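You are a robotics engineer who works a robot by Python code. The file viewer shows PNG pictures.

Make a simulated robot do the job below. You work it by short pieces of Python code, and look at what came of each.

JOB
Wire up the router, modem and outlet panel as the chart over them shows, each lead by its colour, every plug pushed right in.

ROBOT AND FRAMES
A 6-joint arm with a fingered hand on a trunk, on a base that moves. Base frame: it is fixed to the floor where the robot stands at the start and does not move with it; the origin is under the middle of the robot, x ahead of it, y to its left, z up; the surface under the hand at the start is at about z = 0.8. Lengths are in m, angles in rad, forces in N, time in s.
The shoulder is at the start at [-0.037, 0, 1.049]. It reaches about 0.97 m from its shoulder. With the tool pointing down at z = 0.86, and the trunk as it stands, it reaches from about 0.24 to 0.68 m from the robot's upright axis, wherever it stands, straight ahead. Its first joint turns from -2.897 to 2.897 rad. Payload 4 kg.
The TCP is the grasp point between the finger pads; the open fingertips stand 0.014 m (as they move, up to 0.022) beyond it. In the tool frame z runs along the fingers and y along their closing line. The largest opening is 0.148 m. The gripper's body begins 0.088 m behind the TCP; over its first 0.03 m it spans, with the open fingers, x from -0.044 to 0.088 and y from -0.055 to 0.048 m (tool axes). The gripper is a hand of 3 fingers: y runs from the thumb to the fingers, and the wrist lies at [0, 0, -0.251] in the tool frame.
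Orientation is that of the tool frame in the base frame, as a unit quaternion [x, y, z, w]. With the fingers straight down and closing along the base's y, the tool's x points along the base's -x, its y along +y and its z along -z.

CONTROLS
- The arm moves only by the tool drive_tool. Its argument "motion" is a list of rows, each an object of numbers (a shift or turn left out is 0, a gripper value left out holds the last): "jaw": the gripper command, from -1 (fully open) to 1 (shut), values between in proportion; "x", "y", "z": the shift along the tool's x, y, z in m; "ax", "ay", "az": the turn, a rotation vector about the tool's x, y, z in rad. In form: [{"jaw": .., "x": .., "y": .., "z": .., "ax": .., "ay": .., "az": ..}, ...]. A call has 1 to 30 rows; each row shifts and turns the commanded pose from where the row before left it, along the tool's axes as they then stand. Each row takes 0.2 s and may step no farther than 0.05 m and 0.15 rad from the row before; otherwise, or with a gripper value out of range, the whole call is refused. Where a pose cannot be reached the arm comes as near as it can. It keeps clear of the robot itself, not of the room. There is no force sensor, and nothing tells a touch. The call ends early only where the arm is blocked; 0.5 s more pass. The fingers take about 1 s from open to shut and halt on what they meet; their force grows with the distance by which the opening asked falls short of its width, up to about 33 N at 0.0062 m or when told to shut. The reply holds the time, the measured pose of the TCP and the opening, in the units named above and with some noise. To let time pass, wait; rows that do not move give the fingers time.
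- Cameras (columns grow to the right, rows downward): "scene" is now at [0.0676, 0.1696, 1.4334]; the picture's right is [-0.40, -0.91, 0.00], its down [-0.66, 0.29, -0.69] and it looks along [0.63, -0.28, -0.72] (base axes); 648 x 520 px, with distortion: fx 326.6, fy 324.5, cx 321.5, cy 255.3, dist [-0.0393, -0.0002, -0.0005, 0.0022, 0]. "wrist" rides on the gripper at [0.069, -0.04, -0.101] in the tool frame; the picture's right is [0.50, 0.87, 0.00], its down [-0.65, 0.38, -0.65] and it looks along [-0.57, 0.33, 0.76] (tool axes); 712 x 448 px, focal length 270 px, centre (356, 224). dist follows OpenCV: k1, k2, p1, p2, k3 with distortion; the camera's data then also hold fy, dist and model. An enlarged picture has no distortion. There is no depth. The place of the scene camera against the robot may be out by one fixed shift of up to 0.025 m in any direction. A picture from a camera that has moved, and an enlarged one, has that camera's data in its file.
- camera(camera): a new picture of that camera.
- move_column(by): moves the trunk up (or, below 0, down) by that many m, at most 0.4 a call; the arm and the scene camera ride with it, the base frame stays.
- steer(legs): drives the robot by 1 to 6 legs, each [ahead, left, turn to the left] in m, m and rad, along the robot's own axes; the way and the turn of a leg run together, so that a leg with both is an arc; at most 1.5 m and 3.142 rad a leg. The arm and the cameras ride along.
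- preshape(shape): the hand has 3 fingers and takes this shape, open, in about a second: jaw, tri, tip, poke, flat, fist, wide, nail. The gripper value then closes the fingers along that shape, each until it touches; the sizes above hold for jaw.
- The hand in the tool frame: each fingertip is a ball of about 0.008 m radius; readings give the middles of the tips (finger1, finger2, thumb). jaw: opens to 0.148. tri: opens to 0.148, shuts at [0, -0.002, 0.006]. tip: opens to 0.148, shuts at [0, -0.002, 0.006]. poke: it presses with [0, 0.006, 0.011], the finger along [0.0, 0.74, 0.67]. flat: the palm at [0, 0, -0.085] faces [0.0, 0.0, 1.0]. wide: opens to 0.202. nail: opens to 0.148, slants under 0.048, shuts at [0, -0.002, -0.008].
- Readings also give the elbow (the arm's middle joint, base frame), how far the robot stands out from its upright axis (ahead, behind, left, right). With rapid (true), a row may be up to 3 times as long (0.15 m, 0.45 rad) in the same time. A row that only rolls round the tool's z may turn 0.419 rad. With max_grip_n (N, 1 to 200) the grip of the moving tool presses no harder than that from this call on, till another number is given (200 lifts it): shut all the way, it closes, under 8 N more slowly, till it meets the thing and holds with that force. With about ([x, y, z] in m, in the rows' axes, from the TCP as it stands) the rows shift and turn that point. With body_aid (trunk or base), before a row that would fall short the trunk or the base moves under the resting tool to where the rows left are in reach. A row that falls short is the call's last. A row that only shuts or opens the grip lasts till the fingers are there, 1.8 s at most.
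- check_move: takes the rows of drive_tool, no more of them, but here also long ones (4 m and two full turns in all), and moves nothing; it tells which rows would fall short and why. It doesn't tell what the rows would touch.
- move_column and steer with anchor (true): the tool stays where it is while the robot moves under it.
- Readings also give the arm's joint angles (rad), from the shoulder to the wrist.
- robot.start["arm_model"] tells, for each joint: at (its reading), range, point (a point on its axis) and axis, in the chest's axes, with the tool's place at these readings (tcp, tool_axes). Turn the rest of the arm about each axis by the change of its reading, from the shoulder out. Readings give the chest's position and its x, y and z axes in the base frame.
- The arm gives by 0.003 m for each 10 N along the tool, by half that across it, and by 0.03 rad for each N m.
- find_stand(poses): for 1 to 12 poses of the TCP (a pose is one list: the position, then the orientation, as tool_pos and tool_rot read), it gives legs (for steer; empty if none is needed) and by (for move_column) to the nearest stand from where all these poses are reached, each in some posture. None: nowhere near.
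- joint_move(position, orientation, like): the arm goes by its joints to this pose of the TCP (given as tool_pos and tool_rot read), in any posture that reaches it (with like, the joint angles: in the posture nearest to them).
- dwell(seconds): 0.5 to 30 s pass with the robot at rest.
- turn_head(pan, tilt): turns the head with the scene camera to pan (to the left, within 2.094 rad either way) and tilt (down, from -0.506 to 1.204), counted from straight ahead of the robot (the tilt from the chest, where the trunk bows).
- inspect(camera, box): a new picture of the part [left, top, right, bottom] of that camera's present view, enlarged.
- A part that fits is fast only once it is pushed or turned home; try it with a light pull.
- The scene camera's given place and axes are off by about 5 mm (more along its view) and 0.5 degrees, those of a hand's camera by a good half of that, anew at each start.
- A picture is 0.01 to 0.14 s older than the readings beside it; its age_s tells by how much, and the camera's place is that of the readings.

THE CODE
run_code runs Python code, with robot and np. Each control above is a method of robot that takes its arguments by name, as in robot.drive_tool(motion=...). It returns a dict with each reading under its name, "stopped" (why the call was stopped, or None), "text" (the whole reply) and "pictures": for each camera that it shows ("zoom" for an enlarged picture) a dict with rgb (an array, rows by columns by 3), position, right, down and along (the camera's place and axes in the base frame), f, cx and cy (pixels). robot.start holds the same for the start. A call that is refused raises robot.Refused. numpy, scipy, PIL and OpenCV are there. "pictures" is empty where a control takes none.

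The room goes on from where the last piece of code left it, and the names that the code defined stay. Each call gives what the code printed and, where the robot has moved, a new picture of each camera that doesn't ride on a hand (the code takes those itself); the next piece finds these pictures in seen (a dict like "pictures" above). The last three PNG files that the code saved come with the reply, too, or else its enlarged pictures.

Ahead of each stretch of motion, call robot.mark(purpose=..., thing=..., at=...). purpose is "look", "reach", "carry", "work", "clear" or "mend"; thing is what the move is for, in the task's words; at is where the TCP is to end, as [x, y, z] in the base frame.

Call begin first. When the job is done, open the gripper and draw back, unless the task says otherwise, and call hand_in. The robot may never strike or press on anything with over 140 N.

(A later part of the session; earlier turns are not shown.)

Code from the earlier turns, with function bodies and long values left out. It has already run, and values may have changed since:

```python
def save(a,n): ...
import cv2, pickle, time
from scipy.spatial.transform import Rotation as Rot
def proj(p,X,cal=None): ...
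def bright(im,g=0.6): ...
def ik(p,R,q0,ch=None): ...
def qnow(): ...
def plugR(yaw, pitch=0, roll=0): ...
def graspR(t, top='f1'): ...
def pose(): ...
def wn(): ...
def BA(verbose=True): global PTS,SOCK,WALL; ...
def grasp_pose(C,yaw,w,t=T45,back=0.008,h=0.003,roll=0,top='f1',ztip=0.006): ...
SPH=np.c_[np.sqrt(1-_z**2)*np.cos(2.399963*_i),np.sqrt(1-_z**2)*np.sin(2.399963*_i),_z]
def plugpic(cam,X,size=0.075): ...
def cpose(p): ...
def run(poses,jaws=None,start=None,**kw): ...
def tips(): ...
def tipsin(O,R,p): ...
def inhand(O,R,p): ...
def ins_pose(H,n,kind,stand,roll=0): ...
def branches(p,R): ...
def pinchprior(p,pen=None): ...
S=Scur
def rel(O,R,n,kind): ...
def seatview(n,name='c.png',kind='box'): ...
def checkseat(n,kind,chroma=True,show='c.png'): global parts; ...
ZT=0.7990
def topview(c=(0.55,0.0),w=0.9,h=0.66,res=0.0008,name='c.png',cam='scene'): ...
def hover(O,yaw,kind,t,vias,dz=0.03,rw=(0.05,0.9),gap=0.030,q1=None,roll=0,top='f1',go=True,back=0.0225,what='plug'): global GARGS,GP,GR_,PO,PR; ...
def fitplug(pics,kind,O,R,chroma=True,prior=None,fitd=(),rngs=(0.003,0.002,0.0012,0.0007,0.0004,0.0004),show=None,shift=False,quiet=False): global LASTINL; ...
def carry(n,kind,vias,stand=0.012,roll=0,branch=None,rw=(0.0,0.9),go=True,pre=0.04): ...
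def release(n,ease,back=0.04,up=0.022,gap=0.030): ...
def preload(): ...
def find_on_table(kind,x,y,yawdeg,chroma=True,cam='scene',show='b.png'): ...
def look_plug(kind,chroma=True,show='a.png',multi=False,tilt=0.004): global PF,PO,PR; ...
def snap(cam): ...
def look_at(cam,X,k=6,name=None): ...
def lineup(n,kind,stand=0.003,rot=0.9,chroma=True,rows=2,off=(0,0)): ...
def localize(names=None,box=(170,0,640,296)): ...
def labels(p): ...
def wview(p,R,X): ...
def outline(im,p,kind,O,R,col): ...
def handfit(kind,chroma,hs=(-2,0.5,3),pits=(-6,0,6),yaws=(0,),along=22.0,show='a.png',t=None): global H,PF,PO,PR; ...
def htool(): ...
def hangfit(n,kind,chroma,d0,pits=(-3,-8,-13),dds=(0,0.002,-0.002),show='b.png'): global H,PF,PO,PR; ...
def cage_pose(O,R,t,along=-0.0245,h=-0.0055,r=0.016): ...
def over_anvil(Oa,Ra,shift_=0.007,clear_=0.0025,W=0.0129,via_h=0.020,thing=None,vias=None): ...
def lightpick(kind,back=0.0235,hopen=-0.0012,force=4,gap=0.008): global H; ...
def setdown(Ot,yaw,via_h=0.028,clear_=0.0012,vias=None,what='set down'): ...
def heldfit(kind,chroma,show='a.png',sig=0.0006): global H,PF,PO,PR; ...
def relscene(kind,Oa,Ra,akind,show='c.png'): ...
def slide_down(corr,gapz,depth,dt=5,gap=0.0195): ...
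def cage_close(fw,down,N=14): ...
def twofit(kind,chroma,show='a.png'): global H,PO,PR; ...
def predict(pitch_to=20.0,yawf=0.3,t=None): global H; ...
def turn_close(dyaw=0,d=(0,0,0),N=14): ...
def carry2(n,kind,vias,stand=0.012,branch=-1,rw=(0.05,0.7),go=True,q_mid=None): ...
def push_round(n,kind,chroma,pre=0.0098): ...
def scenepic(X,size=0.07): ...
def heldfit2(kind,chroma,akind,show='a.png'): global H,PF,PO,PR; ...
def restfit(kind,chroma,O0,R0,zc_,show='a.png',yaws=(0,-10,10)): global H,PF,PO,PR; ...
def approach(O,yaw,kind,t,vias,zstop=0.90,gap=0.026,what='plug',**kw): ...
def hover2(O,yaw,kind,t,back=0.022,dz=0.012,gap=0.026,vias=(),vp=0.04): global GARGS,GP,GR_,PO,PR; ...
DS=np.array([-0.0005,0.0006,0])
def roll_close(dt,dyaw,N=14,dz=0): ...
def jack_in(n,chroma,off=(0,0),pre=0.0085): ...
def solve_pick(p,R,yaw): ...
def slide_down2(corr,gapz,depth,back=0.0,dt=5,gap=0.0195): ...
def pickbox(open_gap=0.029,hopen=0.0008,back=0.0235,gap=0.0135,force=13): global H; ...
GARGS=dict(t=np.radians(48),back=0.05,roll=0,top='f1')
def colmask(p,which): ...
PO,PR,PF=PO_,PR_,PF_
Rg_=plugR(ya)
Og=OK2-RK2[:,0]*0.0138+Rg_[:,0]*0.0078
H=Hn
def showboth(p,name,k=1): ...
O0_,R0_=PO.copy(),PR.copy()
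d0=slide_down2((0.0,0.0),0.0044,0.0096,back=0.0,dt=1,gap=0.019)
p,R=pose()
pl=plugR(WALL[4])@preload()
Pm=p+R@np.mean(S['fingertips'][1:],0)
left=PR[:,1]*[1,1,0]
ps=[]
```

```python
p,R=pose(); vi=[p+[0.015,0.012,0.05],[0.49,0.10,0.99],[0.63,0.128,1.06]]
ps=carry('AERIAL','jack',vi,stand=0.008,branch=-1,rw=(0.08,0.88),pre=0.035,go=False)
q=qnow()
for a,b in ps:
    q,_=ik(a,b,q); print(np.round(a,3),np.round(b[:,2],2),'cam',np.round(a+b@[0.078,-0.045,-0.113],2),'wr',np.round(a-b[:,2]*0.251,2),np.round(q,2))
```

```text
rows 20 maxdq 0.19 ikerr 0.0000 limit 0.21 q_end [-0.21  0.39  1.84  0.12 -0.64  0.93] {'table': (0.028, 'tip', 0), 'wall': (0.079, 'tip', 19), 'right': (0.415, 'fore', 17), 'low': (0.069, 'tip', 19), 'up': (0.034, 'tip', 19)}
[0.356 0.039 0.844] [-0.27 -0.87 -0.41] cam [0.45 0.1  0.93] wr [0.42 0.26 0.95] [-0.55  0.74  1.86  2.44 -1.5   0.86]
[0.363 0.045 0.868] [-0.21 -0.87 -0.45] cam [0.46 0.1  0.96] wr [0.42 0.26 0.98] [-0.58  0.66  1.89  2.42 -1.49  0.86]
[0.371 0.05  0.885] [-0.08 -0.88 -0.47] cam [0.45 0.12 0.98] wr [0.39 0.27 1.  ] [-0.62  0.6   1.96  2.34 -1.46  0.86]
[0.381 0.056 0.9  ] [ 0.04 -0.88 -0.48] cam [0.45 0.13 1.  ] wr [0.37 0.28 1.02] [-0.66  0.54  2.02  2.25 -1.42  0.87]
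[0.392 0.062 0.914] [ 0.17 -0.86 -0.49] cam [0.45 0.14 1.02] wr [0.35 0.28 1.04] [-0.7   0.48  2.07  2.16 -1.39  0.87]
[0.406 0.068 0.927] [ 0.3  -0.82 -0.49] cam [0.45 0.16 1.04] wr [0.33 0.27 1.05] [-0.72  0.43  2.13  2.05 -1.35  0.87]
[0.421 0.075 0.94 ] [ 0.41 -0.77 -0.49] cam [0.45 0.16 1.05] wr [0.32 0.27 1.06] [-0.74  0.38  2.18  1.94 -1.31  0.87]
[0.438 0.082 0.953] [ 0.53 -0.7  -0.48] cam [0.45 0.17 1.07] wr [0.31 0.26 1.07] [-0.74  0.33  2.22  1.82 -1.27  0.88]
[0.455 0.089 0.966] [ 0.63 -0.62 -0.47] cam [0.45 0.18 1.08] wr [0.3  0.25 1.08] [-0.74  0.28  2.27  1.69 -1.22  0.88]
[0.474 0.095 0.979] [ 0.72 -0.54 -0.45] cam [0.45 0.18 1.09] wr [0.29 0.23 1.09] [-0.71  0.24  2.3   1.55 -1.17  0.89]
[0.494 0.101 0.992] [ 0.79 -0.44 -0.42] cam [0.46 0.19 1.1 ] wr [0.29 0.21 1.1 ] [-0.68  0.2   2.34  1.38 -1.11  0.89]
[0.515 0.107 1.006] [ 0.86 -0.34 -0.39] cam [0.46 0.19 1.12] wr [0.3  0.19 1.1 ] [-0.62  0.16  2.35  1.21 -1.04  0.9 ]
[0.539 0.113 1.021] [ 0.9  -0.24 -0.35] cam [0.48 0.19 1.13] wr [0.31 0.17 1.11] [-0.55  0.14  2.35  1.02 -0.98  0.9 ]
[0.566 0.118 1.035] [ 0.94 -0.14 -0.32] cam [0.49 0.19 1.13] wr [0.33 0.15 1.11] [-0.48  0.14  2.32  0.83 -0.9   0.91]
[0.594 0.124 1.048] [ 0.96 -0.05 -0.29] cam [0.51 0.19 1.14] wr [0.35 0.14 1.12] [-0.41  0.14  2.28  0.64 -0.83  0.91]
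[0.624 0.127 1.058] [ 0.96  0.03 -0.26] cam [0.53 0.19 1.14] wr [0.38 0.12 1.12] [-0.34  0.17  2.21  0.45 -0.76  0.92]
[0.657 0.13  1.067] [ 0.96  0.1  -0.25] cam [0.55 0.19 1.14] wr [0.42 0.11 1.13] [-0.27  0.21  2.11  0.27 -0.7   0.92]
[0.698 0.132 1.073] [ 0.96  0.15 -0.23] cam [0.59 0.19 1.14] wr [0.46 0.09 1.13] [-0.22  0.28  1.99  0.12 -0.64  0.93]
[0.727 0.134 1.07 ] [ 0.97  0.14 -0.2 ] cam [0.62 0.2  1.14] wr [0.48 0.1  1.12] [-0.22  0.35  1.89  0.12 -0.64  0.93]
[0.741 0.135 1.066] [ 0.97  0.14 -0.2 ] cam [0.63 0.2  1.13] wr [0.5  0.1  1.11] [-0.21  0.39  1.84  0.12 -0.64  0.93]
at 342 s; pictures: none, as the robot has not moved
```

```python
ps=carry('AERIAL','jack',vi,stand=0.008,branch=-1,rw=(0.08,0.88),pre=0.035)
localize(); handfit('jack',False,hs=(-7,-4.5),pits=(8,14,20),yaws=(-4,),along=25.0); rel(PO,PR,'AERIAL','jack'); save(bright(snap('wrist')['rgb']),'b.png'); print(preload())
```

```text
rows 20 maxdq 0.19 ikerr 0.0000 limit 0.21 q_end [-0.21  0.39  1.84  0.12 -0.64  0.93] {'table': (0.028, 'tip', 0), 'wall': (0.079, 'tip', 19), 'right': (0.415, 'fore', 17), 'low': (0.069, 'tip', 19), 'up': (0.034, 'tip', 19)}
t 346.9 pos [0.7418 0.1342 1.0646] gap 0.0146 q [-0.21  0.39  1.85  0.12 -0.64  0.93] stopped None | err mm [ 0.3 -0.4 -0.9] rot [-0.0072  0.0014  0.0055]
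reading-cam base [-0.6 -1.4  0.3] tool [-0.5  1.2 -0.9] rot [-4.4 -0.9  1.8]
(array([0.0126, 0.0102, 0.0117]), [0.0046, 0.0039, 0.0042])
loc ['AERIAL', 'HALL'] 11 [ 0.43 -0.18  0.23 -0.62  0.44  0.31] rms mm 0.05
plug [0.7717 0.1379 1.0626] ypr deg [3.2 3.6 0.8] inl ['42/56'] {} 
tips in plug [[-22.7, 0.0, 11.9], [-25.1, -9.3, -5.8], [-26.5, 9.4, -6.5]] in-hand ypr [-5.4 17.1 -0.4]
tip vs AERIAL (in,left,up) mm [-6.81  0.94 -2.83] ypr [-0.2  3.6  0.8]
[-0.0001  0.002   0.0011]
at 347 s; pictures: scene, a.png, b.png
```

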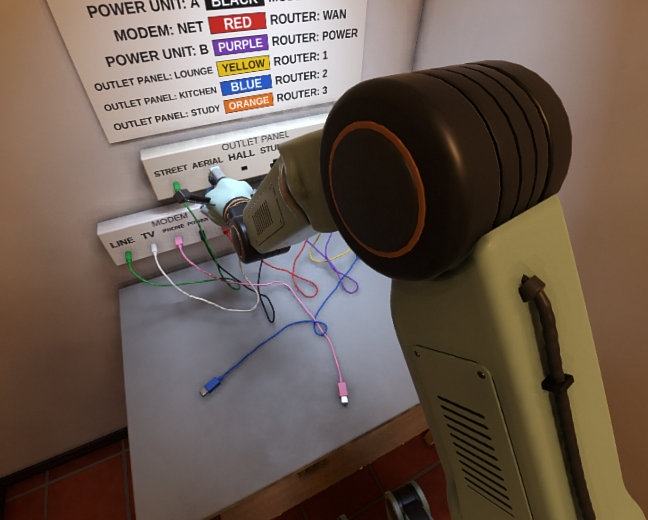

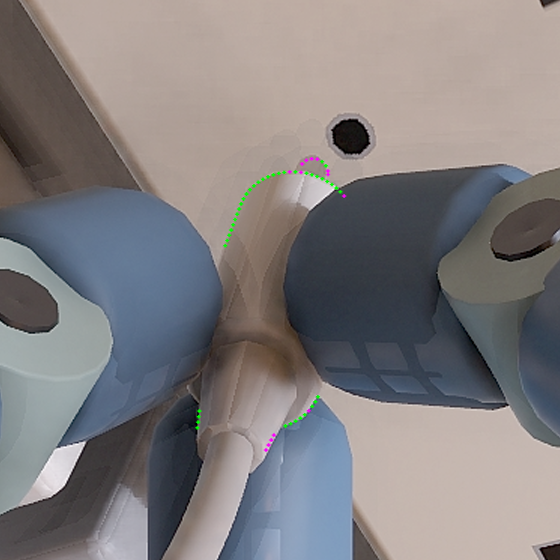

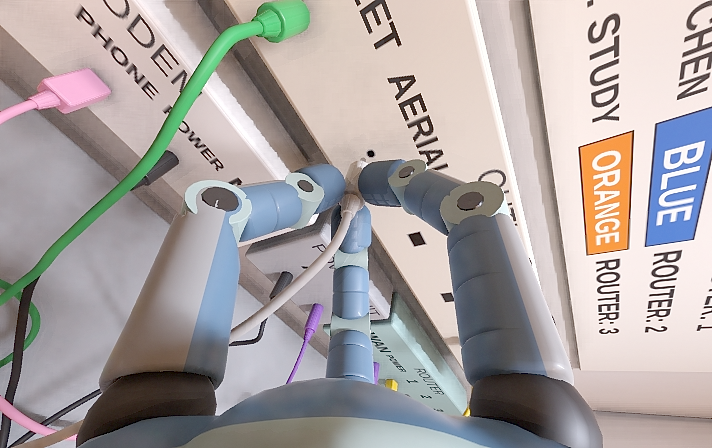

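```python
e=lineup('AERIAL','jack',stand=0.002,rot=0.9,chroma=False,off=(-0.0005,-0.0005)); print(preload())
```

```text
t 347.9 pos [0.7483 0.133  1.0635] gap 0.0146 q [-0.21  0.42  1.84  0.1  -0.73  0.94] stopped None | err mm [ 0.6 -1.1 -0.9] rot [ 0.0023 -0.0003  0.0005]
(array([0.0135, 0.0102, 0.0117]), [0.0037, 0.0039, 0.0042])
loc ['HALL'] 9 [ 0.09 -1.62  1.2   0.13 -0.08 -0.44] rms mm 0.04
plug [0.7768 0.1371 1.0643] ypr deg [3.1 0.2 0.9] inl ['31/57'] {} 
tip vs AERIAL (in,left,up) mm [-1.69 -0.18 -0.3 ] ypr [-0.2  0.2  0.9]
[[-23.5, 0.4, 12.8], [-25.0, -9.4, -5.9], [-26.5, 9.4, -6.5]]
[-0.001   0.0021  0.0017]
at 348 s; pictures: scene, a.png, c.png
```

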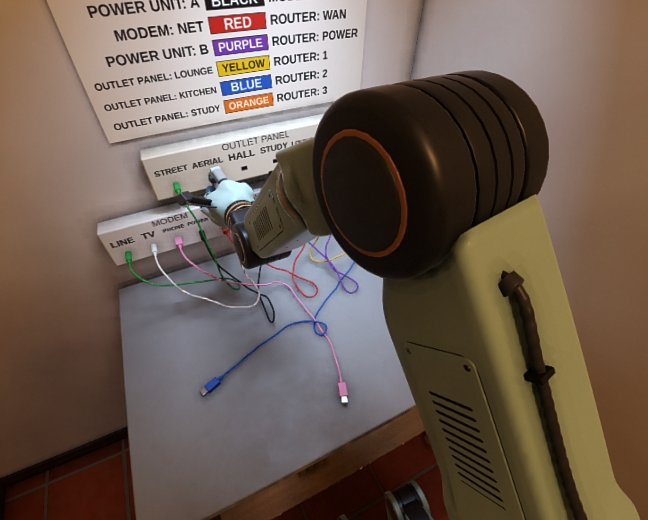

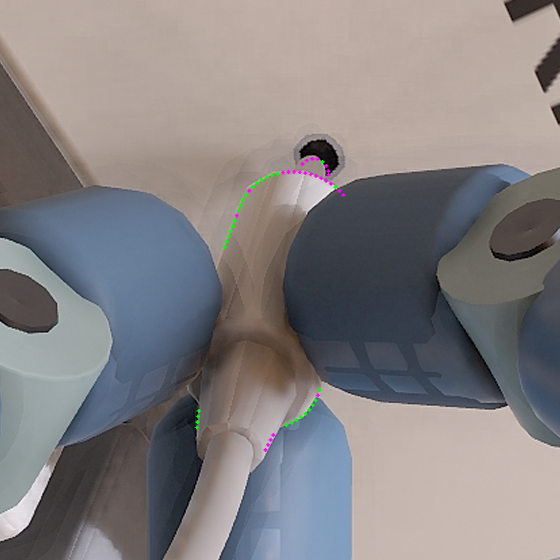

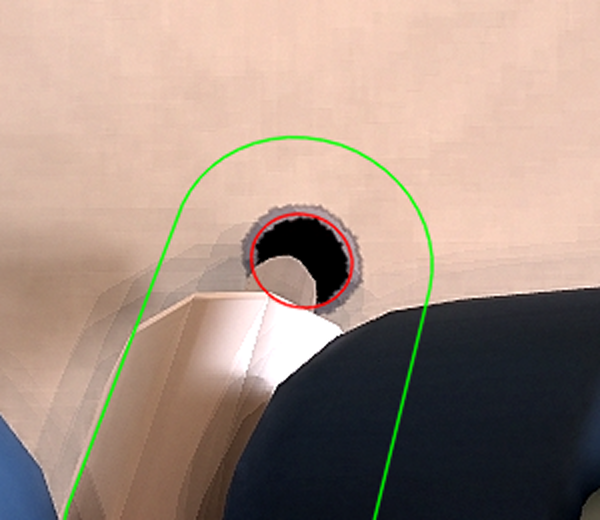

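```python
jack_in('AERIAL',False)
```

```text
t 349.3 pos [0.7518 0.1364 1.0652] gap 0.0146 q [-0.21  0.43  1.82  0.1  -0.71  0.94] stopped None | err mm [-2.4  1.3  0.6] rot [-0.001   0.0022 -0.003 ]
loc ['HALL'] 8 [-0.68  0.71  1.5  -0.21 -0.13 -0.01] rms mm 0.03
plug [0.7824 0.1376 1.0645] ypr deg [1.2 1.9 0.9] inl ['37/46'] {} 
tip vs AERIAL (in,left,up) mm [ 3.91 -0.52 -0.51] ypr [-2.1  1.9  0.9]
[ 0.0016 -0.0011  0.0003]
(array([0.0135, 0.0106, 0.011 ]), [0.0037, 0.0031, 0.0029]) [ 0.005  -0.0003 -0.0012]
loc ['HALL'] 7 [ 0.05 -1.24  0.21 -0.02  0.01 -0.33] rms mm 0.03
plug [0.7948 0.1383 1.0646] ypr deg [ 5.8 -0.8 -0. ] inl ['21/25'] {} 
face mm [2.28 0.02 0.07]
[[-23.6, 1.7, 14.2], [-26.7, -8.3, -4.2], [-27.8, 10.6, -4.3]]
tip vs AERIAL (in,left,up) mm [16.27  0.62  0.26] ypr [ 2.5 -0.8 -0. ]
at 350 s; pictures: scene, a.png, b.png, c.png
```

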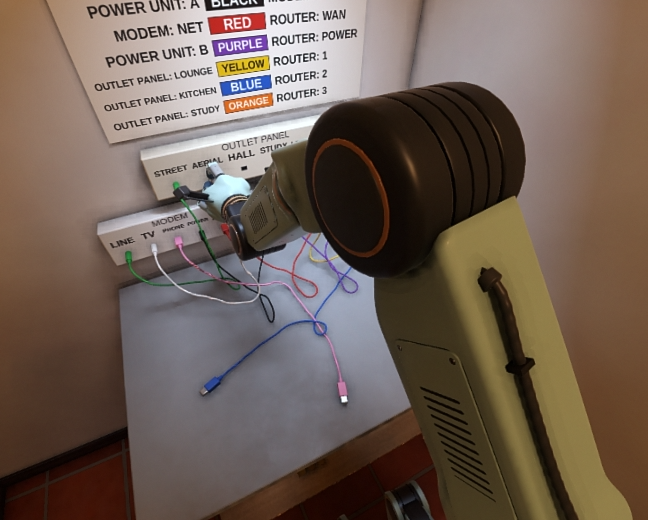

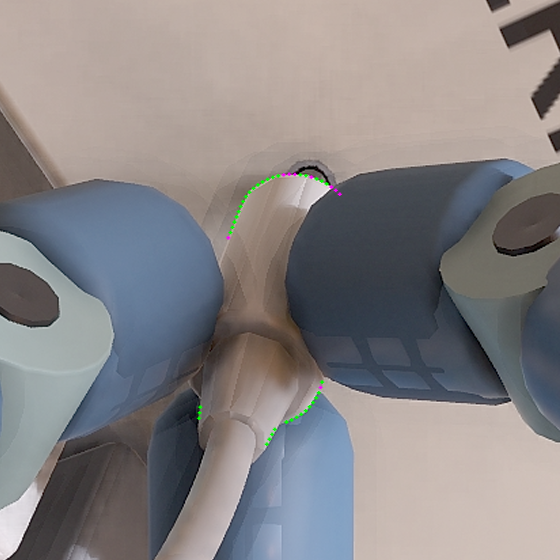

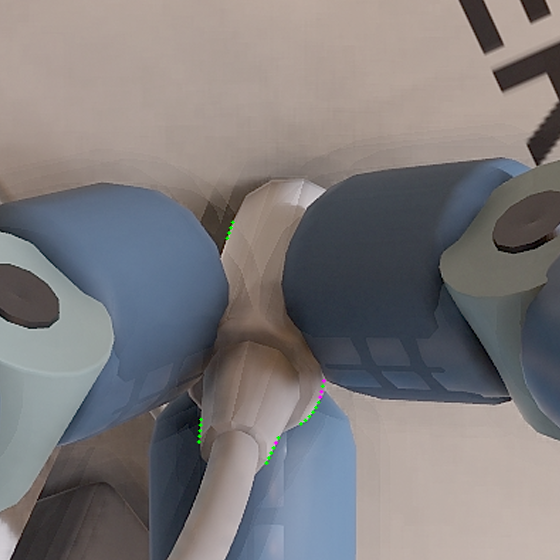

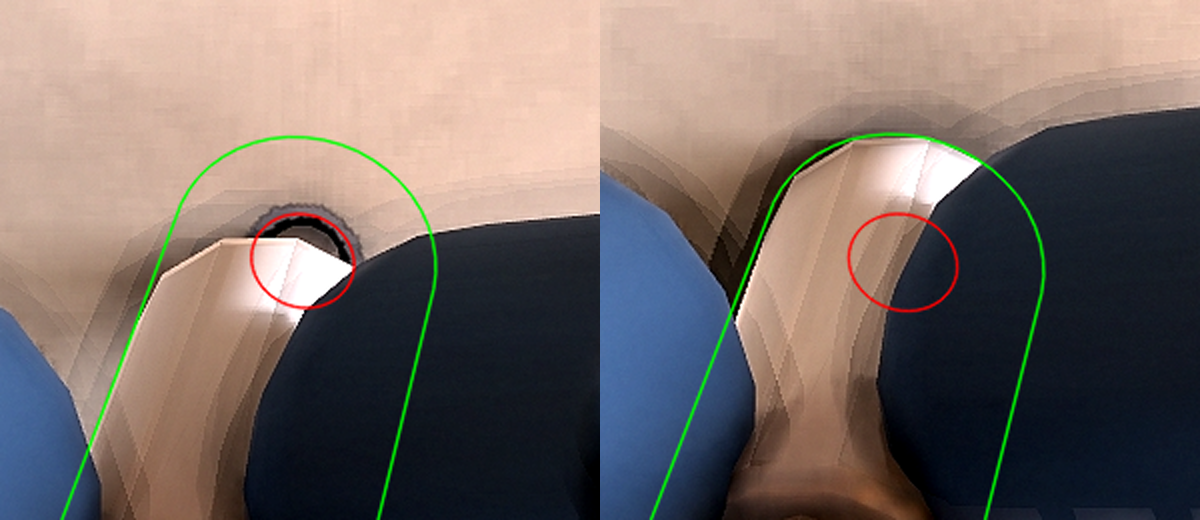

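```python
release('AERIAL',0.007,gap=0.026); checkseat('AERIAL','jack',False); seatview('AERIAL','a.png','jack'); topview((0.56,0.05),0.8,0.55,0.0007,name='b.png')
```

```text
t 352.9 pos [0.724  0.1353 1.088 ] gap 0.0267 q [-0.22  0.33  1.92  0.12 -0.71  0.92] stopped None
(array([0.0202, 0.0206, 0.0206]), [0.0059, 0.0059, 0.0061])
loc ['HALL'] 26 [-0.17 -0.55  0.15  1.    0.56 -1.62] rms mm 0.06
plug [0.7937 0.1381 1.0645] ypr deg [ 3.3 -0.6  0. ] inl ['46/50'] {} 
SEAT AERIAL front face (in,left,up) mm [ 1.21 -0.15 -0.13]
at 353 s; pictures: scene, c.png, a.png, b.png
```

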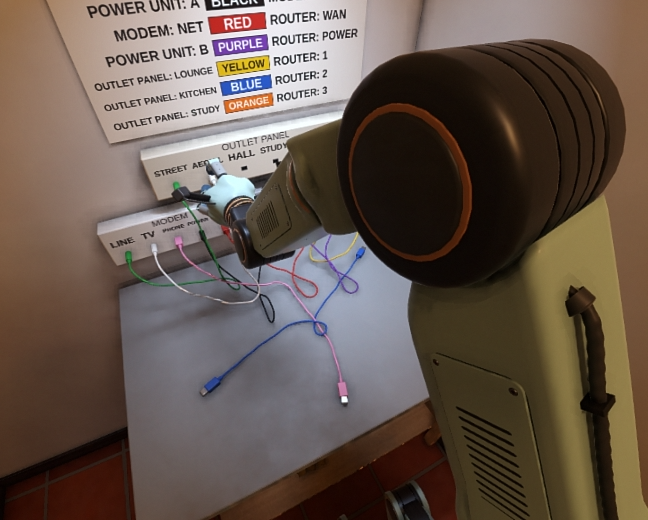

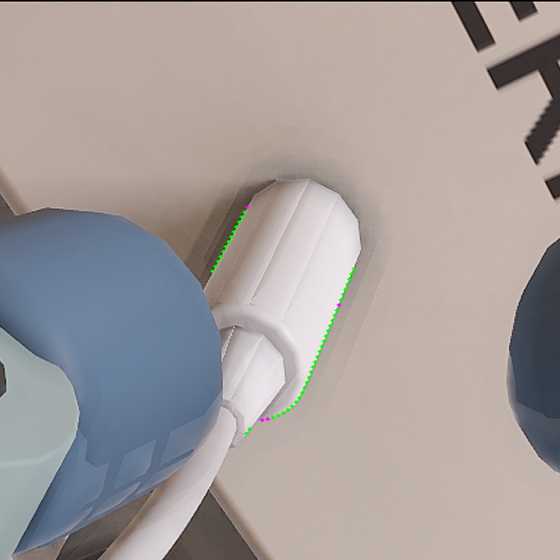

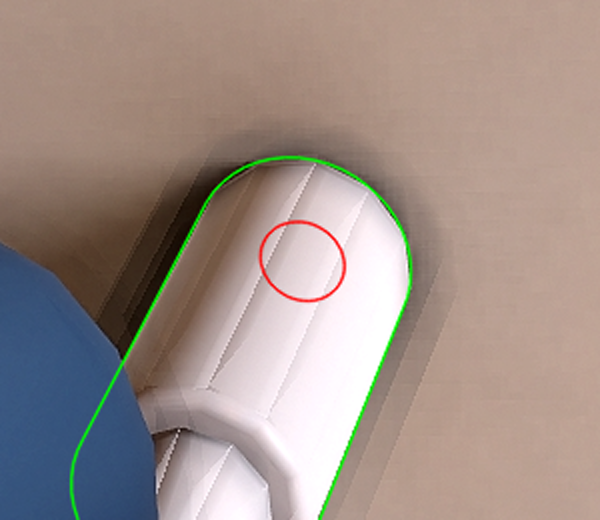

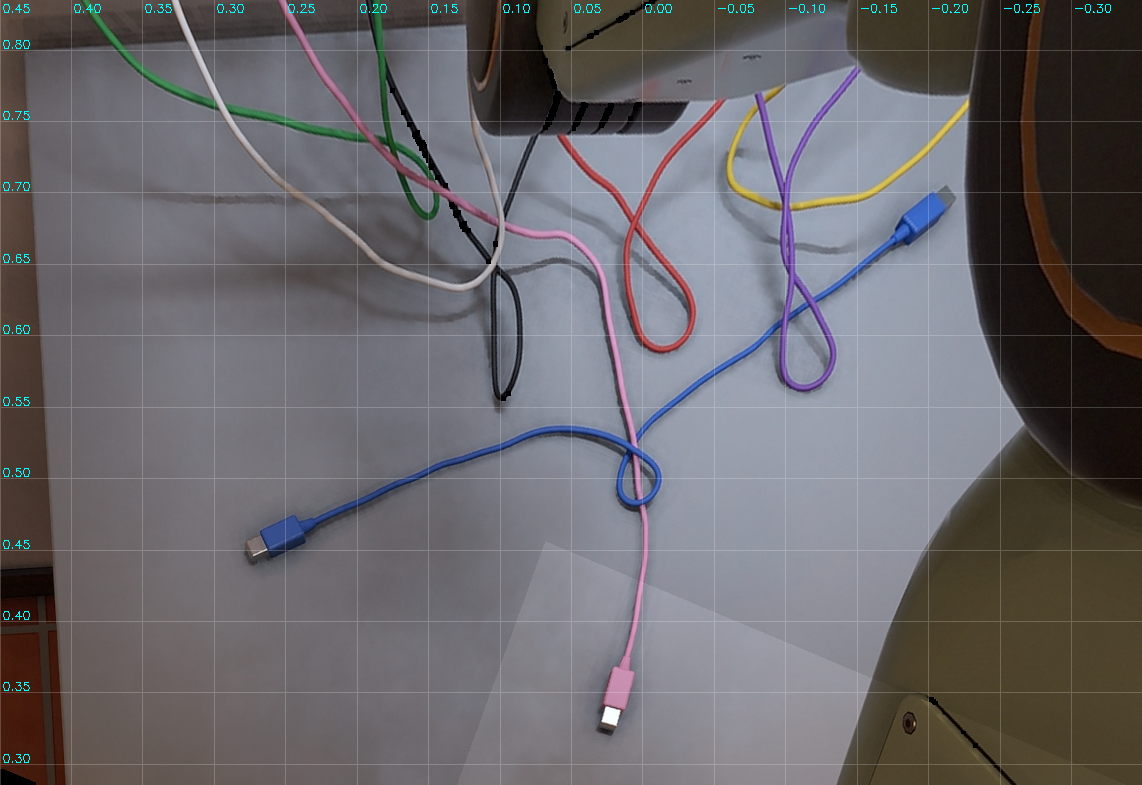

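```python
THING='pink lead'
OK2,yK2=find_on_table('box',0.336,0.024,166,True,show='c.png'); OK2=OK2+DS; yK2%=2*np.pi; print(OK2,np.degrees(yK2))
for dy in (0,-5,-10):
  for t in (50,53):
    p_,R_=grasp_pose(OK2,yK2+np.radians(dy),0.0156,t=np.radians(t),back=0.0235); q,e=ik(p_,R_,[0,0.8,1.5,-2.8,-1.5,1.2]); print(dy,t,np.round(q,2),e)
print(np.round(branches(p_,R_),2),qnow())
z2=look_at('scene',np.array([0.51,0.005,ZT+0.005]),6); save(cv2.resize(bright(z2['rgb'],0.8)[130:390,190:460],None,fx=3,fy=3,interpolation=cv2.INTER_CUBIC),'b.png')
```

```text
plug [0.3371 0.0218 0.8053] ypr deg [164.6   0.   -0. ] inl ['118/183'] {} 
[0.3366 0.0224 0.8053] 164.59363970998731
0 50 [ 0.06  0.71  1.7  -2.97 -1.41  1.15] 7.368697813019202e-09
0 53 [ 0.07  0.74  1.66 -2.97 -1.47  1.14] 5.5662355477512796e-09
-5 50 [ 0.1   0.7   1.72 -2.93 -1.4   1.17] 3.103214182784054e-08
-5 53 [ 0.1   0.74  1.68 -2.93 -1.46  1.16] 2.3535331032241656e-08
-10 50 [ 0.13  0.7   1.74 -2.88 -1.38  1.19] 9.021405908133379e-08
-10 53 [ 0.14  0.73  1.7  -2.88 -1.44  1.18] 7.020099736041772e-08
[[ 0.14  0.73  1.7   0.26  1.44 -1.96]] [-0.222  0.328  1.918  0.119 -0.714  0.925]
at 353 s; pictures: c.png, b.png
```

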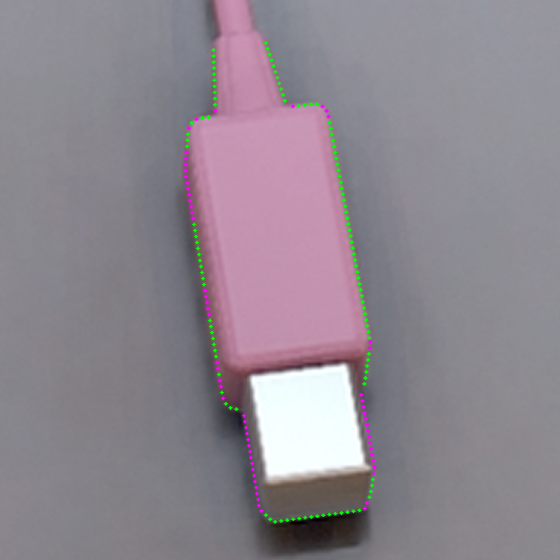

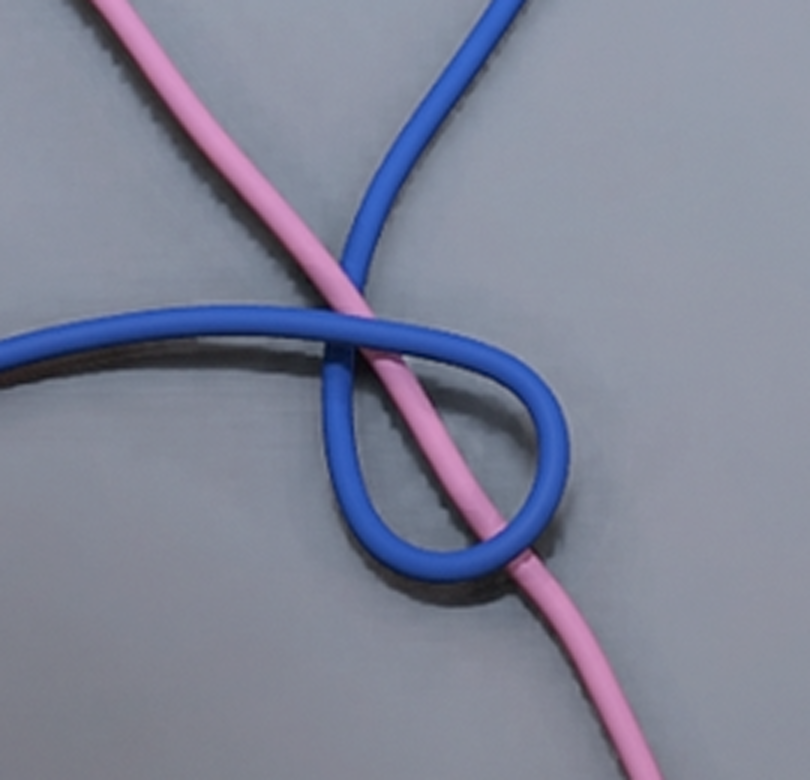

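```python
ps=hover(OK2,yK2,'box',52,[[0.63,0.115,1.085],[0.50,0.06,1.02],[0.39,0.025,0.92]],dz=0.012,gap=0.029,back=0.0235,rw=(0.08,0.92),what='second plug',go=False)
q=qnow()
for a,b in ps[::2]:
    q,_=ik(a,b,q); print(np.round(a,3),np.round(b[:,2],2),'cam',np.round(a+b@[0.078,-0.045,-0.113],2),'wr',np.round(a-b[:,2]*0.251,2),np.round(q[3:],2))
ps=hover(OK2,yK2,'box',52,[[0.63,0.115,1.085],[0.50,0.06,1.02],[0.39,0.025,0.92]],dz=0.012,gap=0.029,back=0.0235,rw=(0.08,0.92),what='second plug')
look_plug('box',True,multi=True); print(PO,np.degrees(np.arctan2(PR[1,0],PR[0,0])))
```

```text
rows 29 maxdq 0.16 ikerr 0.0000 limit 0.34 q_end [ 0.07  0.71  1.68  0.17  1.47 -1.99] {'table': (0.012, 'tip', 28), 'wall': (0.111, 'tip', 0), 'right': (0.306, 'wrist', 28), 'low': (0.104, 'tip', 0), 'up': (0.066, 'tip', 0)}
[0.709 0.133 1.088] [ 0.98  0.14 -0.16] cam [0.59 0.2  1.15] wr [0.46 0.1  1.13] [ 0.12 -0.71  0.92]
[0.654 0.121 1.086] [ 0.95  0.15 -0.26] cam [0.54 0.19 1.15] wr [0.41 0.08 1.15] [ 0.13 -0.61  0.78]
[0.615 0.11  1.083] [ 0.91  0.15 -0.39] cam [0.5  0.18 1.14] wr [0.39 0.07 1.18] [ 0.13 -0.43  0.53]
[0.582 0.097 1.072] [ 0.85  0.14 -0.51] cam [0.47 0.17 1.12] wr [0.37 0.06 1.2 ] [ 0.14 -0.24  0.28]
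[0.554 0.084 1.056] [ 0.77  0.13 -0.63] cam [0.44 0.15 1.11] wr [0.36 0.05 1.21] [ 0.17 -0.06  0.01]
[0.528 0.071 1.039] [ 0.66  0.12 -0.74] cam [0.41 0.13 1.09] wr [0.36 0.04 1.22] [ 0.13  0.12 -0.19]
[0.503 0.061 1.022] [ 0.54  0.11 -0.83] cam [0.38 0.1  1.08] wr [0.37 0.03 1.23] [ 0.14  0.31 -0.44]
[0.48  0.053 1.006] [ 0.4   0.11 -0.91] cam [0.36 0.08 1.08] wr [0.38 0.02 1.23] [ 0.15  0.49 -0.68]
[0.456 0.045 0.988] [ 0.23  0.11 -0.97] cam [0.34 0.05 1.08] wr [0.4  0.02 1.23] [ 0.15  0.67 -0.92]
[0.434 0.038 0.968] [ 0.05  0.12 -0.99] cam [0.34 0.02 1.08] wr [0.42 0.01 1.22] [ 0.15  0.84 -1.15]
[0.413 0.032 0.947] [-0.15  0.13 -0.98] cam [ 0.34 -0.    1.07] wr [ 0.45 -0.    1.19] [ 0.16  1.   -1.37]
[0.393 0.026 0.924] [-0.35  0.15 -0.93] cam [ 0.35 -0.03  1.05] wr [ 0.48 -0.01  1.16] [ 0.16  1.16 -1.58]
[0.374 0.021 0.9  ] [-0.54  0.18 -0.83] cam [ 0.37 -0.05  1.02] wr [ 0.51 -0.02  1.11] [ 0.16  1.31 -1.78]
[0.359 0.017 0.87 ] [-0.7   0.2  -0.68] cam [ 0.39 -0.07  0.98] wr [ 0.54 -0.03  1.04] [ 0.17  1.45 -1.96]
[0.358 0.016 0.831] [-0.76  0.21 -0.62] cam [ 0.4  -0.08  0.94] wr [ 0.55 -0.04  0.99] [ 0.17  1.47 -1.99]
rows 29 maxdq 0.16 ikerr 0.0000 limit 0.34 q_end [ 0.07  0.71  1.68  0.17  1.47 -1.99] {'table': (0.012, 'tip', 28), 'wall': (0.111, 'tip', 0), 'right': (0.306, 'wrist', 28), 'low': (0.104, 'tip', 0), 'up': (0.066, 'tip', 0)}
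t 359.2 pos [0.3582 0.0122 0.83  ] gap 0.0303 q [ 0.07  0.71  1.69  0.16  1.47 -2.  ] stopped None | err mm [-0.2 -4.2 -1.1] rot [ 0.0003 -0.0041  0.0055]
reading-cam base [0.7 0.4 0.6] tool [-0.2  0.5 -0.8] rot [ 0.  -0.9  0.7]
plug [0.3349 0.0211 0.8056] ypr deg [164.5   0.    0. ] inl ['143/188'] {} 
[[-5.9, 3.4, 36.8], [-27.5, -16.8, 11.0], [-27.3, 22.7, 11.5]]
[0.3349 0.0211 0.8056] 164.5327626607343
at 359 s; pictures: scene, a.png
```

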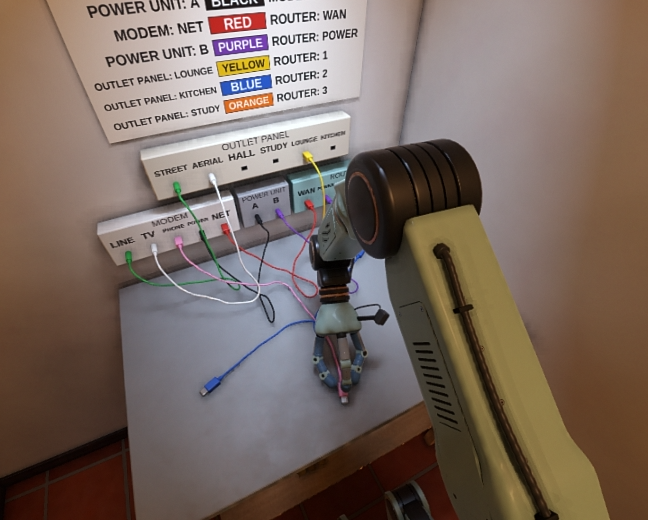

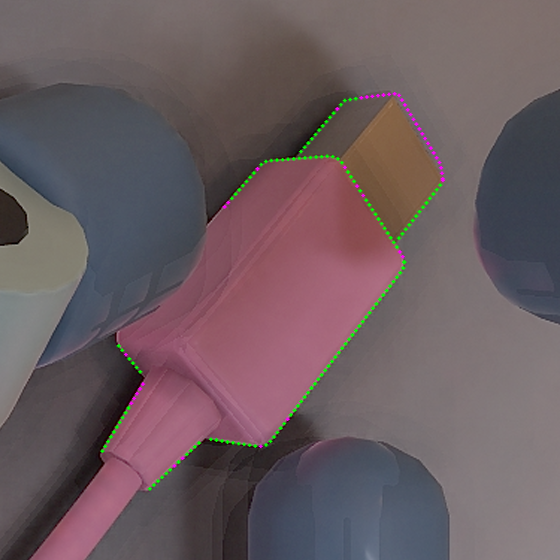

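```python
print(preload()); pickbox()
```

```text
[ 0.0002  0.0019 -0.0003]
t 361.0 pos [0.3585 0.0165 0.8179] gap 0.019 q [ 0.07  0.73  1.68  0.17  1.45 -2.  ] stopped None | err mm [ 2.1  1.3 -0.7] rot [-0.0022 -0.0004 -0.0029]
(array([0.0077, 0.017 , 0.0156]), [0.0018, 0.0037, 0.005]) [-0.0014  0.0012  0.0014]
plug [0.3362 0.023  0.8079] ypr deg [168.6  -0.1   0.2] inl ['69/131'] {} 
tips in plug [[-17.2, 1.4, 16.0], [-25.5, -14.7, 4.0], [-23.7, 14.4, 1.3]] in-hand ypr [ 4.2 -0.1  0.2]
[0.3362 0.023  0.8079] [168.6  -0.1   0.2]
at 361 s; pictures: scene, a.png
```

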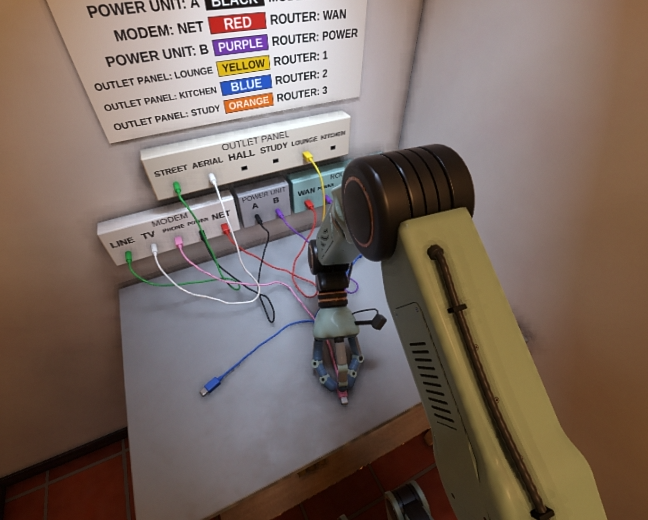

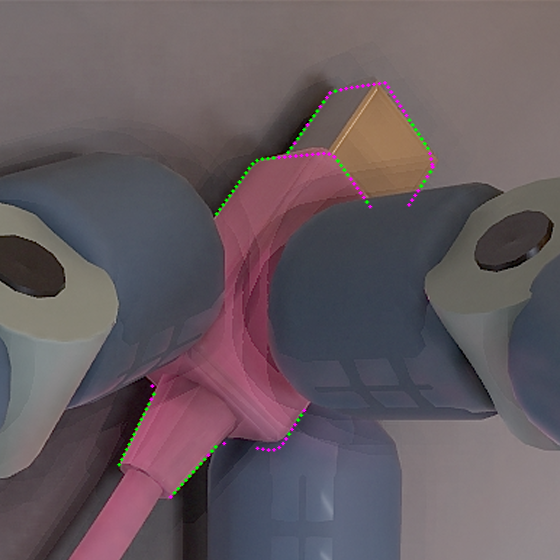

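```python
def boxfit(pits=(-4,2,8),rolls=(-8,0,8),scene=True,show='a.png'):
    global PO,PR,H,PF
    PF=plugpic('wrist',PO-PR[:,0]*0.012,0.066); best=None; piv=PO-PR[:,0]*0.023; yaw=np.arctan2(PR[1,0],PR[0,0]); p0=np.arcsin(-PR[2,0])
    for pit in pits:
        for ro in rolls:
            for dz in (0,-0.0015):
                Rg=plugR(yaw,p0+np.radians(pit),np.radians(ro))
                O,R,d=fitplug([PF],'box',piv+Rg[:,0]*0.023+[0,0,dz],Rg,prior=pinchprior(PF),chroma=True,quiet=True,rngs=(0.002,0.0012,0.0007,0.0004))
                if best is None or LASTINL>best[0]: best=(LASTINL,O,R)
    pics=[PF]+([scenepic(best[1])] if scene else [])
    PO,PR,d=fitplug(pics,'box',best[1],best[2],prior=pinchprior(PF),chroma=True,show=show,shift=scene,rngs=(0.001,0.0007,0.0005,0.0004)); H=inhand(PO,PR,PF); print(tipsin(PO,PR,PF).tolist())
boxfit()
```

```text
plug [0.3354 0.0238 0.8067] ypr deg [167.8   1.3  -4.3] inl ['77/128', '54/113'] {} [[-0.0, -0.0], [-0.2, 0.4]]
[[-18.6, 0.4, 16.9], [-26.4, -14.7, 3.4], [-25.0, 14.4, 3.0]]
at 361 s; pictures: a.png
```

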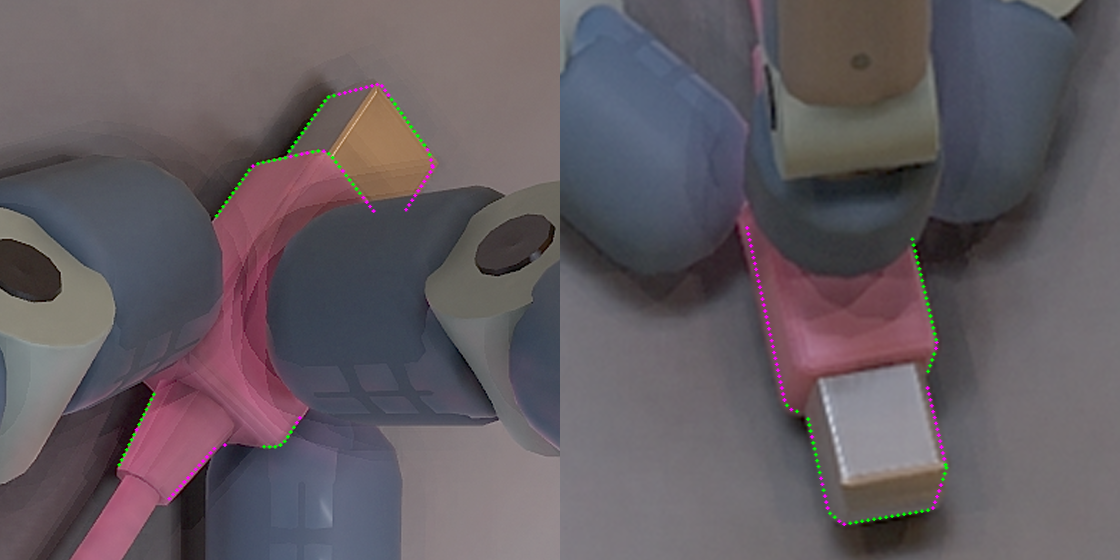

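```python
zs=scenepic(PO-PR[:,0]*0.015,0.06); im=bright(zs['rgb']).copy(); outline(im,zs,'box',PO,PR,(0,255,0)); cp,cR=cpose(PF)
for t_ in S['fingertips']:
    X=cp+cR@t_; h=cv2.convexHull(proj(zs,X+SPH*0.008).astype(np.float32)); cv2.polylines(im,[np.round(h*8).astype(np.int32)],True,(255,255,0),1,cv2.LINE_AA,3)
c=proj(zs,PO-PR[:,0]*0.015).astype(int); save(cv2.resize(im[c[1]-110:c[1]+110,c[0]-110:c[0]+110],None,fx=4,fy=4,interpolation=cv2.INTER_CUBIC),'b.png'); print(S['fingertips'],S['finger_gap'])
```

```text
[[0.007, 0.0033, 0.0018], [-0.0134, 0.0107, 0.0037], [-0.0008, -0.0156, 0.005]] 0.019
at 361 s; pictures: b.png
```

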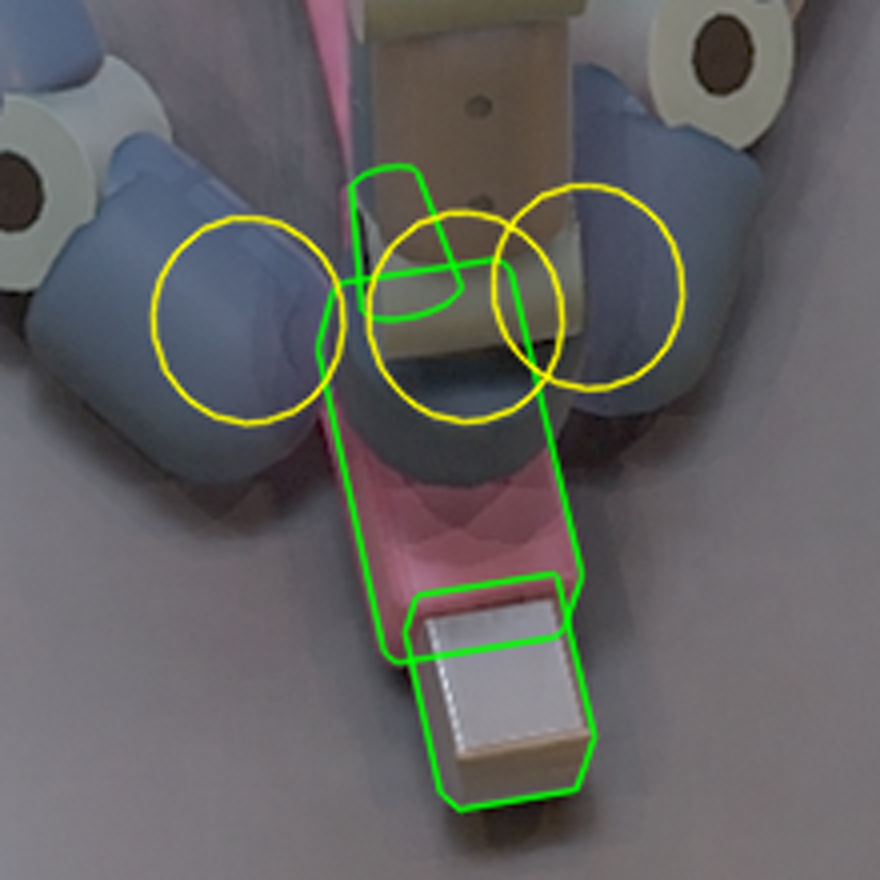

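```python
p,R=pose(); vi=[p+[0.003,-0.008,0.045],[0.42,-0.035,0.955],[0.53,0.0,1.04],[0.65,0.05,1.085]]
ps=carry('HALL','box',vi,stand=0.012,branch=-1,rw=(0.04,0.88),pre=0.04)
localize(); handfit('box',True,hs=(1,4),pits=(-8,-2,4,10),along=24.5); rel(PO,PR,'HALL','box'); save(bright(snap('wrist')['rgb']),'b.png'); print(preload())
```

```text
Traceback (most recent call last):
  File "code263", line 2, in <module>
    ps=carry('HALL','box',vi,stand=0.012,branch=-1,rw=(0.04,0.88),pre=0.04)
  File "code59", line 4, in carry
    else: q1=[q for q in B if np.sign(q[4])==branch][0]
             ~~~~~~~~~~~~~~~~~~~~~~~~~~~~~~~~~~~~~~~^^^
IndexError: list index out of range
at 361 s; pictures: none, as the robot has not moved
```

```python
ip,iR=ins_pose(H,'HALL','box',0.012); print(ip,iR[:,2]); print(np.round(branches(ip,iR),2))
for q0 in ([-0.1,0.3,1.6,0,-0.1,1.0],[-0.1,0.3,1.6,0,0.1,1.0],[-0.1,0.3,1.6,1.5,0.1,-0.5]):
    q,e=ik(ip,iR,q0); print(np.round(q,2),e)
print(S['chest position'],S['chest axes'],S['trunk travel left (down, up)'])
for n in ('HALL','STUDY','KITCHEN','LOUNGE','R2','R3'):
    for t in (46,50,54,60):
        R_=plugR(WALL[4])@graspR(np.radians(t)); p_=SOCK[n]-wn()*0.035+[0,0,0.011]; print(n,t,np.round(branches(p_,R_),2).tolist())
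```

```text
[0.7473 0.0611 1.0764] [ 0.7979  0.0453 -0.6011]
[[-0.1   0.32  1.58 -0.31  0.15  1.46]]
[-0.1   0.32  1.58 -0.31  0.15  1.46] 3.377092183662784e-08
[-0.1   0.32  1.58 -0.31  0.15  1.46] 3.461209207923071e-07
[-0.1   0.32  1.58 -0.31  0.15  1.46] 9.478183825034881e-07
[-0.0128, -0.0006, 1.0542] [[0.9839, 0.0, -0.1789], [0.0, 1.0, 0.0], [0.1789, 0.0, 0.9839]] [-0.2, 0.117]
HALL 46 [[-0.1, 0.39, 1.39, -0.11, 0.39, 1.16]]
HALL 50 [[-0.1, 0.37, 1.46, -0.16, 0.26, 1.21]]
HALL 54 [[-0.1, 0.35, 1.53, -0.3, 0.14, 1.35]]
HALL 60 [[-0.1, 0.34, 1.62, -2.37, 0.06, -2.86], [-0.1, 0.34, 1.62, 0.77, -0.06, 0.28]]
STUDY 46 [[0.04, 0.39, 1.38, 0.2, 0.4, 0.79]]
STUDY 50 [[0.05, 0.37, 1.45, 0.31, 0.28, 0.69]]
STUDY 54 [[0.05, 0.36, 1.52, -2.58, -0.17, -2.71], [0.05, 0.36, 1.52, 0.57, 0.17, 0.43]]
STUDY 60 [[0.05, 0.35, 1.61, -1.2, -0.11, 2.2], [0.05, 0.35, 1.61, 1.94, 0.11, -0.94]]
KITCHEN 46 [[0.31, 0.5, 1.21, -2.55, -0.56, -2.83], [0.31, 0.5, 1.21, 0.59, 0.56, 0.31]]
KITCHEN 50 [[0.32, 0.48, 1.29, 0.76, 0.47, 0.14]]
KITCHEN 54 [[0.33, 0.46, 1.36, 1.0, 0.41, -0.09]]
KITCHEN 60 [[0.33, 0.45, 1.45, -1.68, -0.36, 2.59], [0.33, 0.45, 1.45, 1.46, 0.37, -0.55]]
LOUNGE 46 [[0.18, 0.43, 1.32, -2.7, -0.46, -2.64], [0.18, 0.43, 1.32, 0.45, 0.46, 0.5]]
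LOUNGE 50 [[0.19, 0.41, 1.4, -2.52, -0.36, -2.82], [0.19, 0.41, 1.4, 0.62, 0.36, 0.32]]
LOUNGE 54 [[0.19, 0.39, 1.46, 0.91, 0.28, 0.04]]
LOUNGE 60 [[0.2, 0.38, 1.55, -1.53, -0.24, 2.48], [0.2, 0.38, 1.55, 1.61, 0.24, -0.66]]
R2 46 [[0.44, 0.76, 1.16, 0.96, 0.5, -0.15]]
R2 50 [[0.45, 0.74, 1.23, -1.94, -0.46, 2.75], [0.45, 0.74, 1.23, 1.21, 0.46, -0.4]]
R2 54 [[0.45, 0.74, 1.28, -1.68, -0.46, 2.49], [0.46, 0.74, 1.28, 1.47, 0.46, -0.66]]
R2 60 [[0.46, 0.74, 1.35, -1.32, -0.5, 2.14], [0.46, 0.74, 1.35, 1.82, 0.5, -1.01]]
R3 46 [[0.52, 0.85, 0.98, 0.9, 0.61, -0.1]]
R3 50 [[0.52, 0.84, 1.05, -2.04, -0.56, 2.84], [0.52, 0.84, 1.05, 1.1, 0.56, -0.3]]
R3 54 [[0.53, 0.83, 1.12, -1.83, -0.54, 2.62], [0.53, 0.83, 1.12, 1.32, 0.54, -0.52]]
R3 60 [[0.54, 0.82, 1.19, -1.51, -0.56, 2.31], [0.54, 0.82, 1.19, 1.64, 0.56, -0.84]]
at 361 s; pictures: none, as the robot has not moved
```

```python
p,R=pose(); vi=[p+[0.003,-0.008,0.045],[0.42,-0.035,0.955],[0.53,0.0,1.04],[0.65,0.05,1.085]]
ps=carry('HALL','box',vi,stand=0.012,branch=1,rw=(0.04,0.88),pre=0.04,go=False)
q=qnow()
for a,b in ps[::2]:
    q,_=ik(a,b,q); print(np.round(a,3),np.round(b[:,2],2),'cam',np.round(a+b@[0.078,-0.045,-0.113],2),'wr',np.round(a-b[:,2]*0.251,2),np.round(q[3:],2))
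```

```text
rows 29 maxdq 0.15 ikerr 0.0000 limit 0.56 q_end [-0.1   0.32  1.58 -0.31  0.15  1.46] {'table': (0.017, 'tip', 0), 'wall': (0.073, 'tip', 28), 'right': (0.295, 'wrist', 6), 'low': (0.079, 'tip', 28), 'up': (0.028, 'tip', 28)}
[0.359 0.015 0.833] [-0.74  0.21 -0.63] cam [ 0.39 -0.08  0.94] wr [ 0.55 -0.04  0.99] [ 0.17  1.45 -1.99]
[0.363 0.006 0.87 ] [-0.65  0.18 -0.74] cam [ 0.38 -0.07  0.99] wr [ 0.53 -0.04  1.05] [ 0.14  1.38 -1.8 ]
[ 0.375 -0.009  0.899] [-0.53  0.14 -0.84] cam [ 0.36 -0.06  1.03] wr [ 0.51 -0.05  1.11] [ 0.11  1.3  -1.59]
[ 0.393 -0.024  0.924] [-0.39  0.1  -0.91] cam [ 0.36 -0.05  1.06] wr [ 0.49 -0.05  1.15] [ 0.08  1.21 -1.36]
[ 0.413 -0.034  0.947] [-0.25  0.05 -0.97] cam [ 0.35 -0.04  1.08] wr [ 0.48 -0.05  1.19] [ 0.05  1.13 -1.13]
[ 0.433 -0.034  0.969] [-0.1   0.01 -0.99] cam [ 0.36 -0.01  1.09] wr [ 0.46 -0.04  1.22] [ 0.01  1.02 -0.86]
[ 0.457 -0.028  0.99 ] [ 0.05 -0.03 -1.  ] cam [0.37 0.02 1.1 ] wr [ 0.44 -0.02  1.24] [-0.02  0.92 -0.58]
[ 0.483 -0.018  1.011] [ 0.19 -0.05 -0.98] cam [0.4  0.05 1.11] wr [ 0.43 -0.01  1.26] [-0.06  0.81 -0.29]
[ 0.511 -0.007  1.029] [ 0.33 -0.06 -0.94] cam [0.43 0.07 1.11] wr [0.43 0.01 1.27] [-0.1  0.7  0. ]
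[0.539 0.004 1.045] [ 0.44 -0.05 -0.9 ] cam [0.46 0.09 1.13] wr [0.43 0.02 1.27] [-0.14  0.59  0.3 ]
[0.57  0.018 1.061] [ 0.55 -0.03 -0.84] cam [0.5  0.11 1.15] wr [0.43 0.03 1.27] [-0.19  0.47  0.6 ]
[0.606 0.034 1.076] [ 0.64 -0.01 -0.77] cam [0.54 0.12 1.17] wr [0.44 0.04 1.27] [-0.23  0.36  0.9 ]
[0.646 0.049 1.085] [ 0.72  0.02 -0.69] cam [0.58 0.13 1.19] wr [0.47 0.04 1.26] [-0.27  0.25  1.19]
[0.702 0.058 1.084] [ 0.78  0.05 -0.62] cam [0.64 0.13 1.2 ] wr [0.51 0.05 1.24] [-0.31  0.15  1.46]
[0.747 0.061 1.076] [ 0.8   0.05 -0.6 ] cam [0.68 0.13 1.19] wr [0.55 0.05 1.23] [-0.31  0.15  1.46]
at 361 s; pictures: none, as the robot has not moved
```

```python
ps=carry('HALL','box',vi,stand=0.012,branch=1,rw=(0.04,0.88),pre=0.04)
localize(); handfit('box',True,hs=(1,4),pits=(-8,-2,4,10),along=24.5); rel(PO,PR,'HALL','box'); save(bright(snap('wrist')['rgb']),'b.png'); print(preload())
```

```text
rows 29 maxdq 0.15 ikerr 0.0000 limit 0.56 q_end [-0.1   0.32  1.58 -0.31  0.15  1.46] {'table': (0.017, 'tip', 0), 'wall': (0.073, 'tip', 28), 'right': (0.295, 'wrist', 6), 'low': (0.079, 'tip', 28), 'up': (0.028, 'tip', 28)}
t 367.3 pos [0.7458 0.0609 1.0779] gap 0.0156 q [-0.1   0.3   1.59 -0.31  0.15  1.46] stopped None | err mm [-1.5 -0.2  1.5] rot [ 0.0027 -0.0018  0.0021]
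reading-cam base [-0.2 -1.9 -0.1] tool [-1.1  1.6 -0.2] rot [1.6 1.6 1.3]
(array([0.0037, 0.0167, 0.0141]), [-0.0003, 0.0054, 0.0043])
loc ['HALL'] 31 [ 0.26 -1.13  1.76 -0.36  0.66 -0.88] rms mm 0.08
plug [0.7703 0.0612 1.067 ] ypr deg [-1.4 -1.3  9.2] inl ['82/121'] {} 
tips in plug [[-21.8, 2.6, 16.2], [-24.1, -13.6, 5.0], [-25.2, 13.3, 3.8]] in-hand ypr [-1.2 -0.3  4.7]
tip vs HALL (in,left,up) mm [-13.83  -1.81   2.73] ypr [-4.7 -1.3  9.2]
[ 0.002   0.0008 -0.0006]
at 369 s; pictures: scene, a.png, b.png
```

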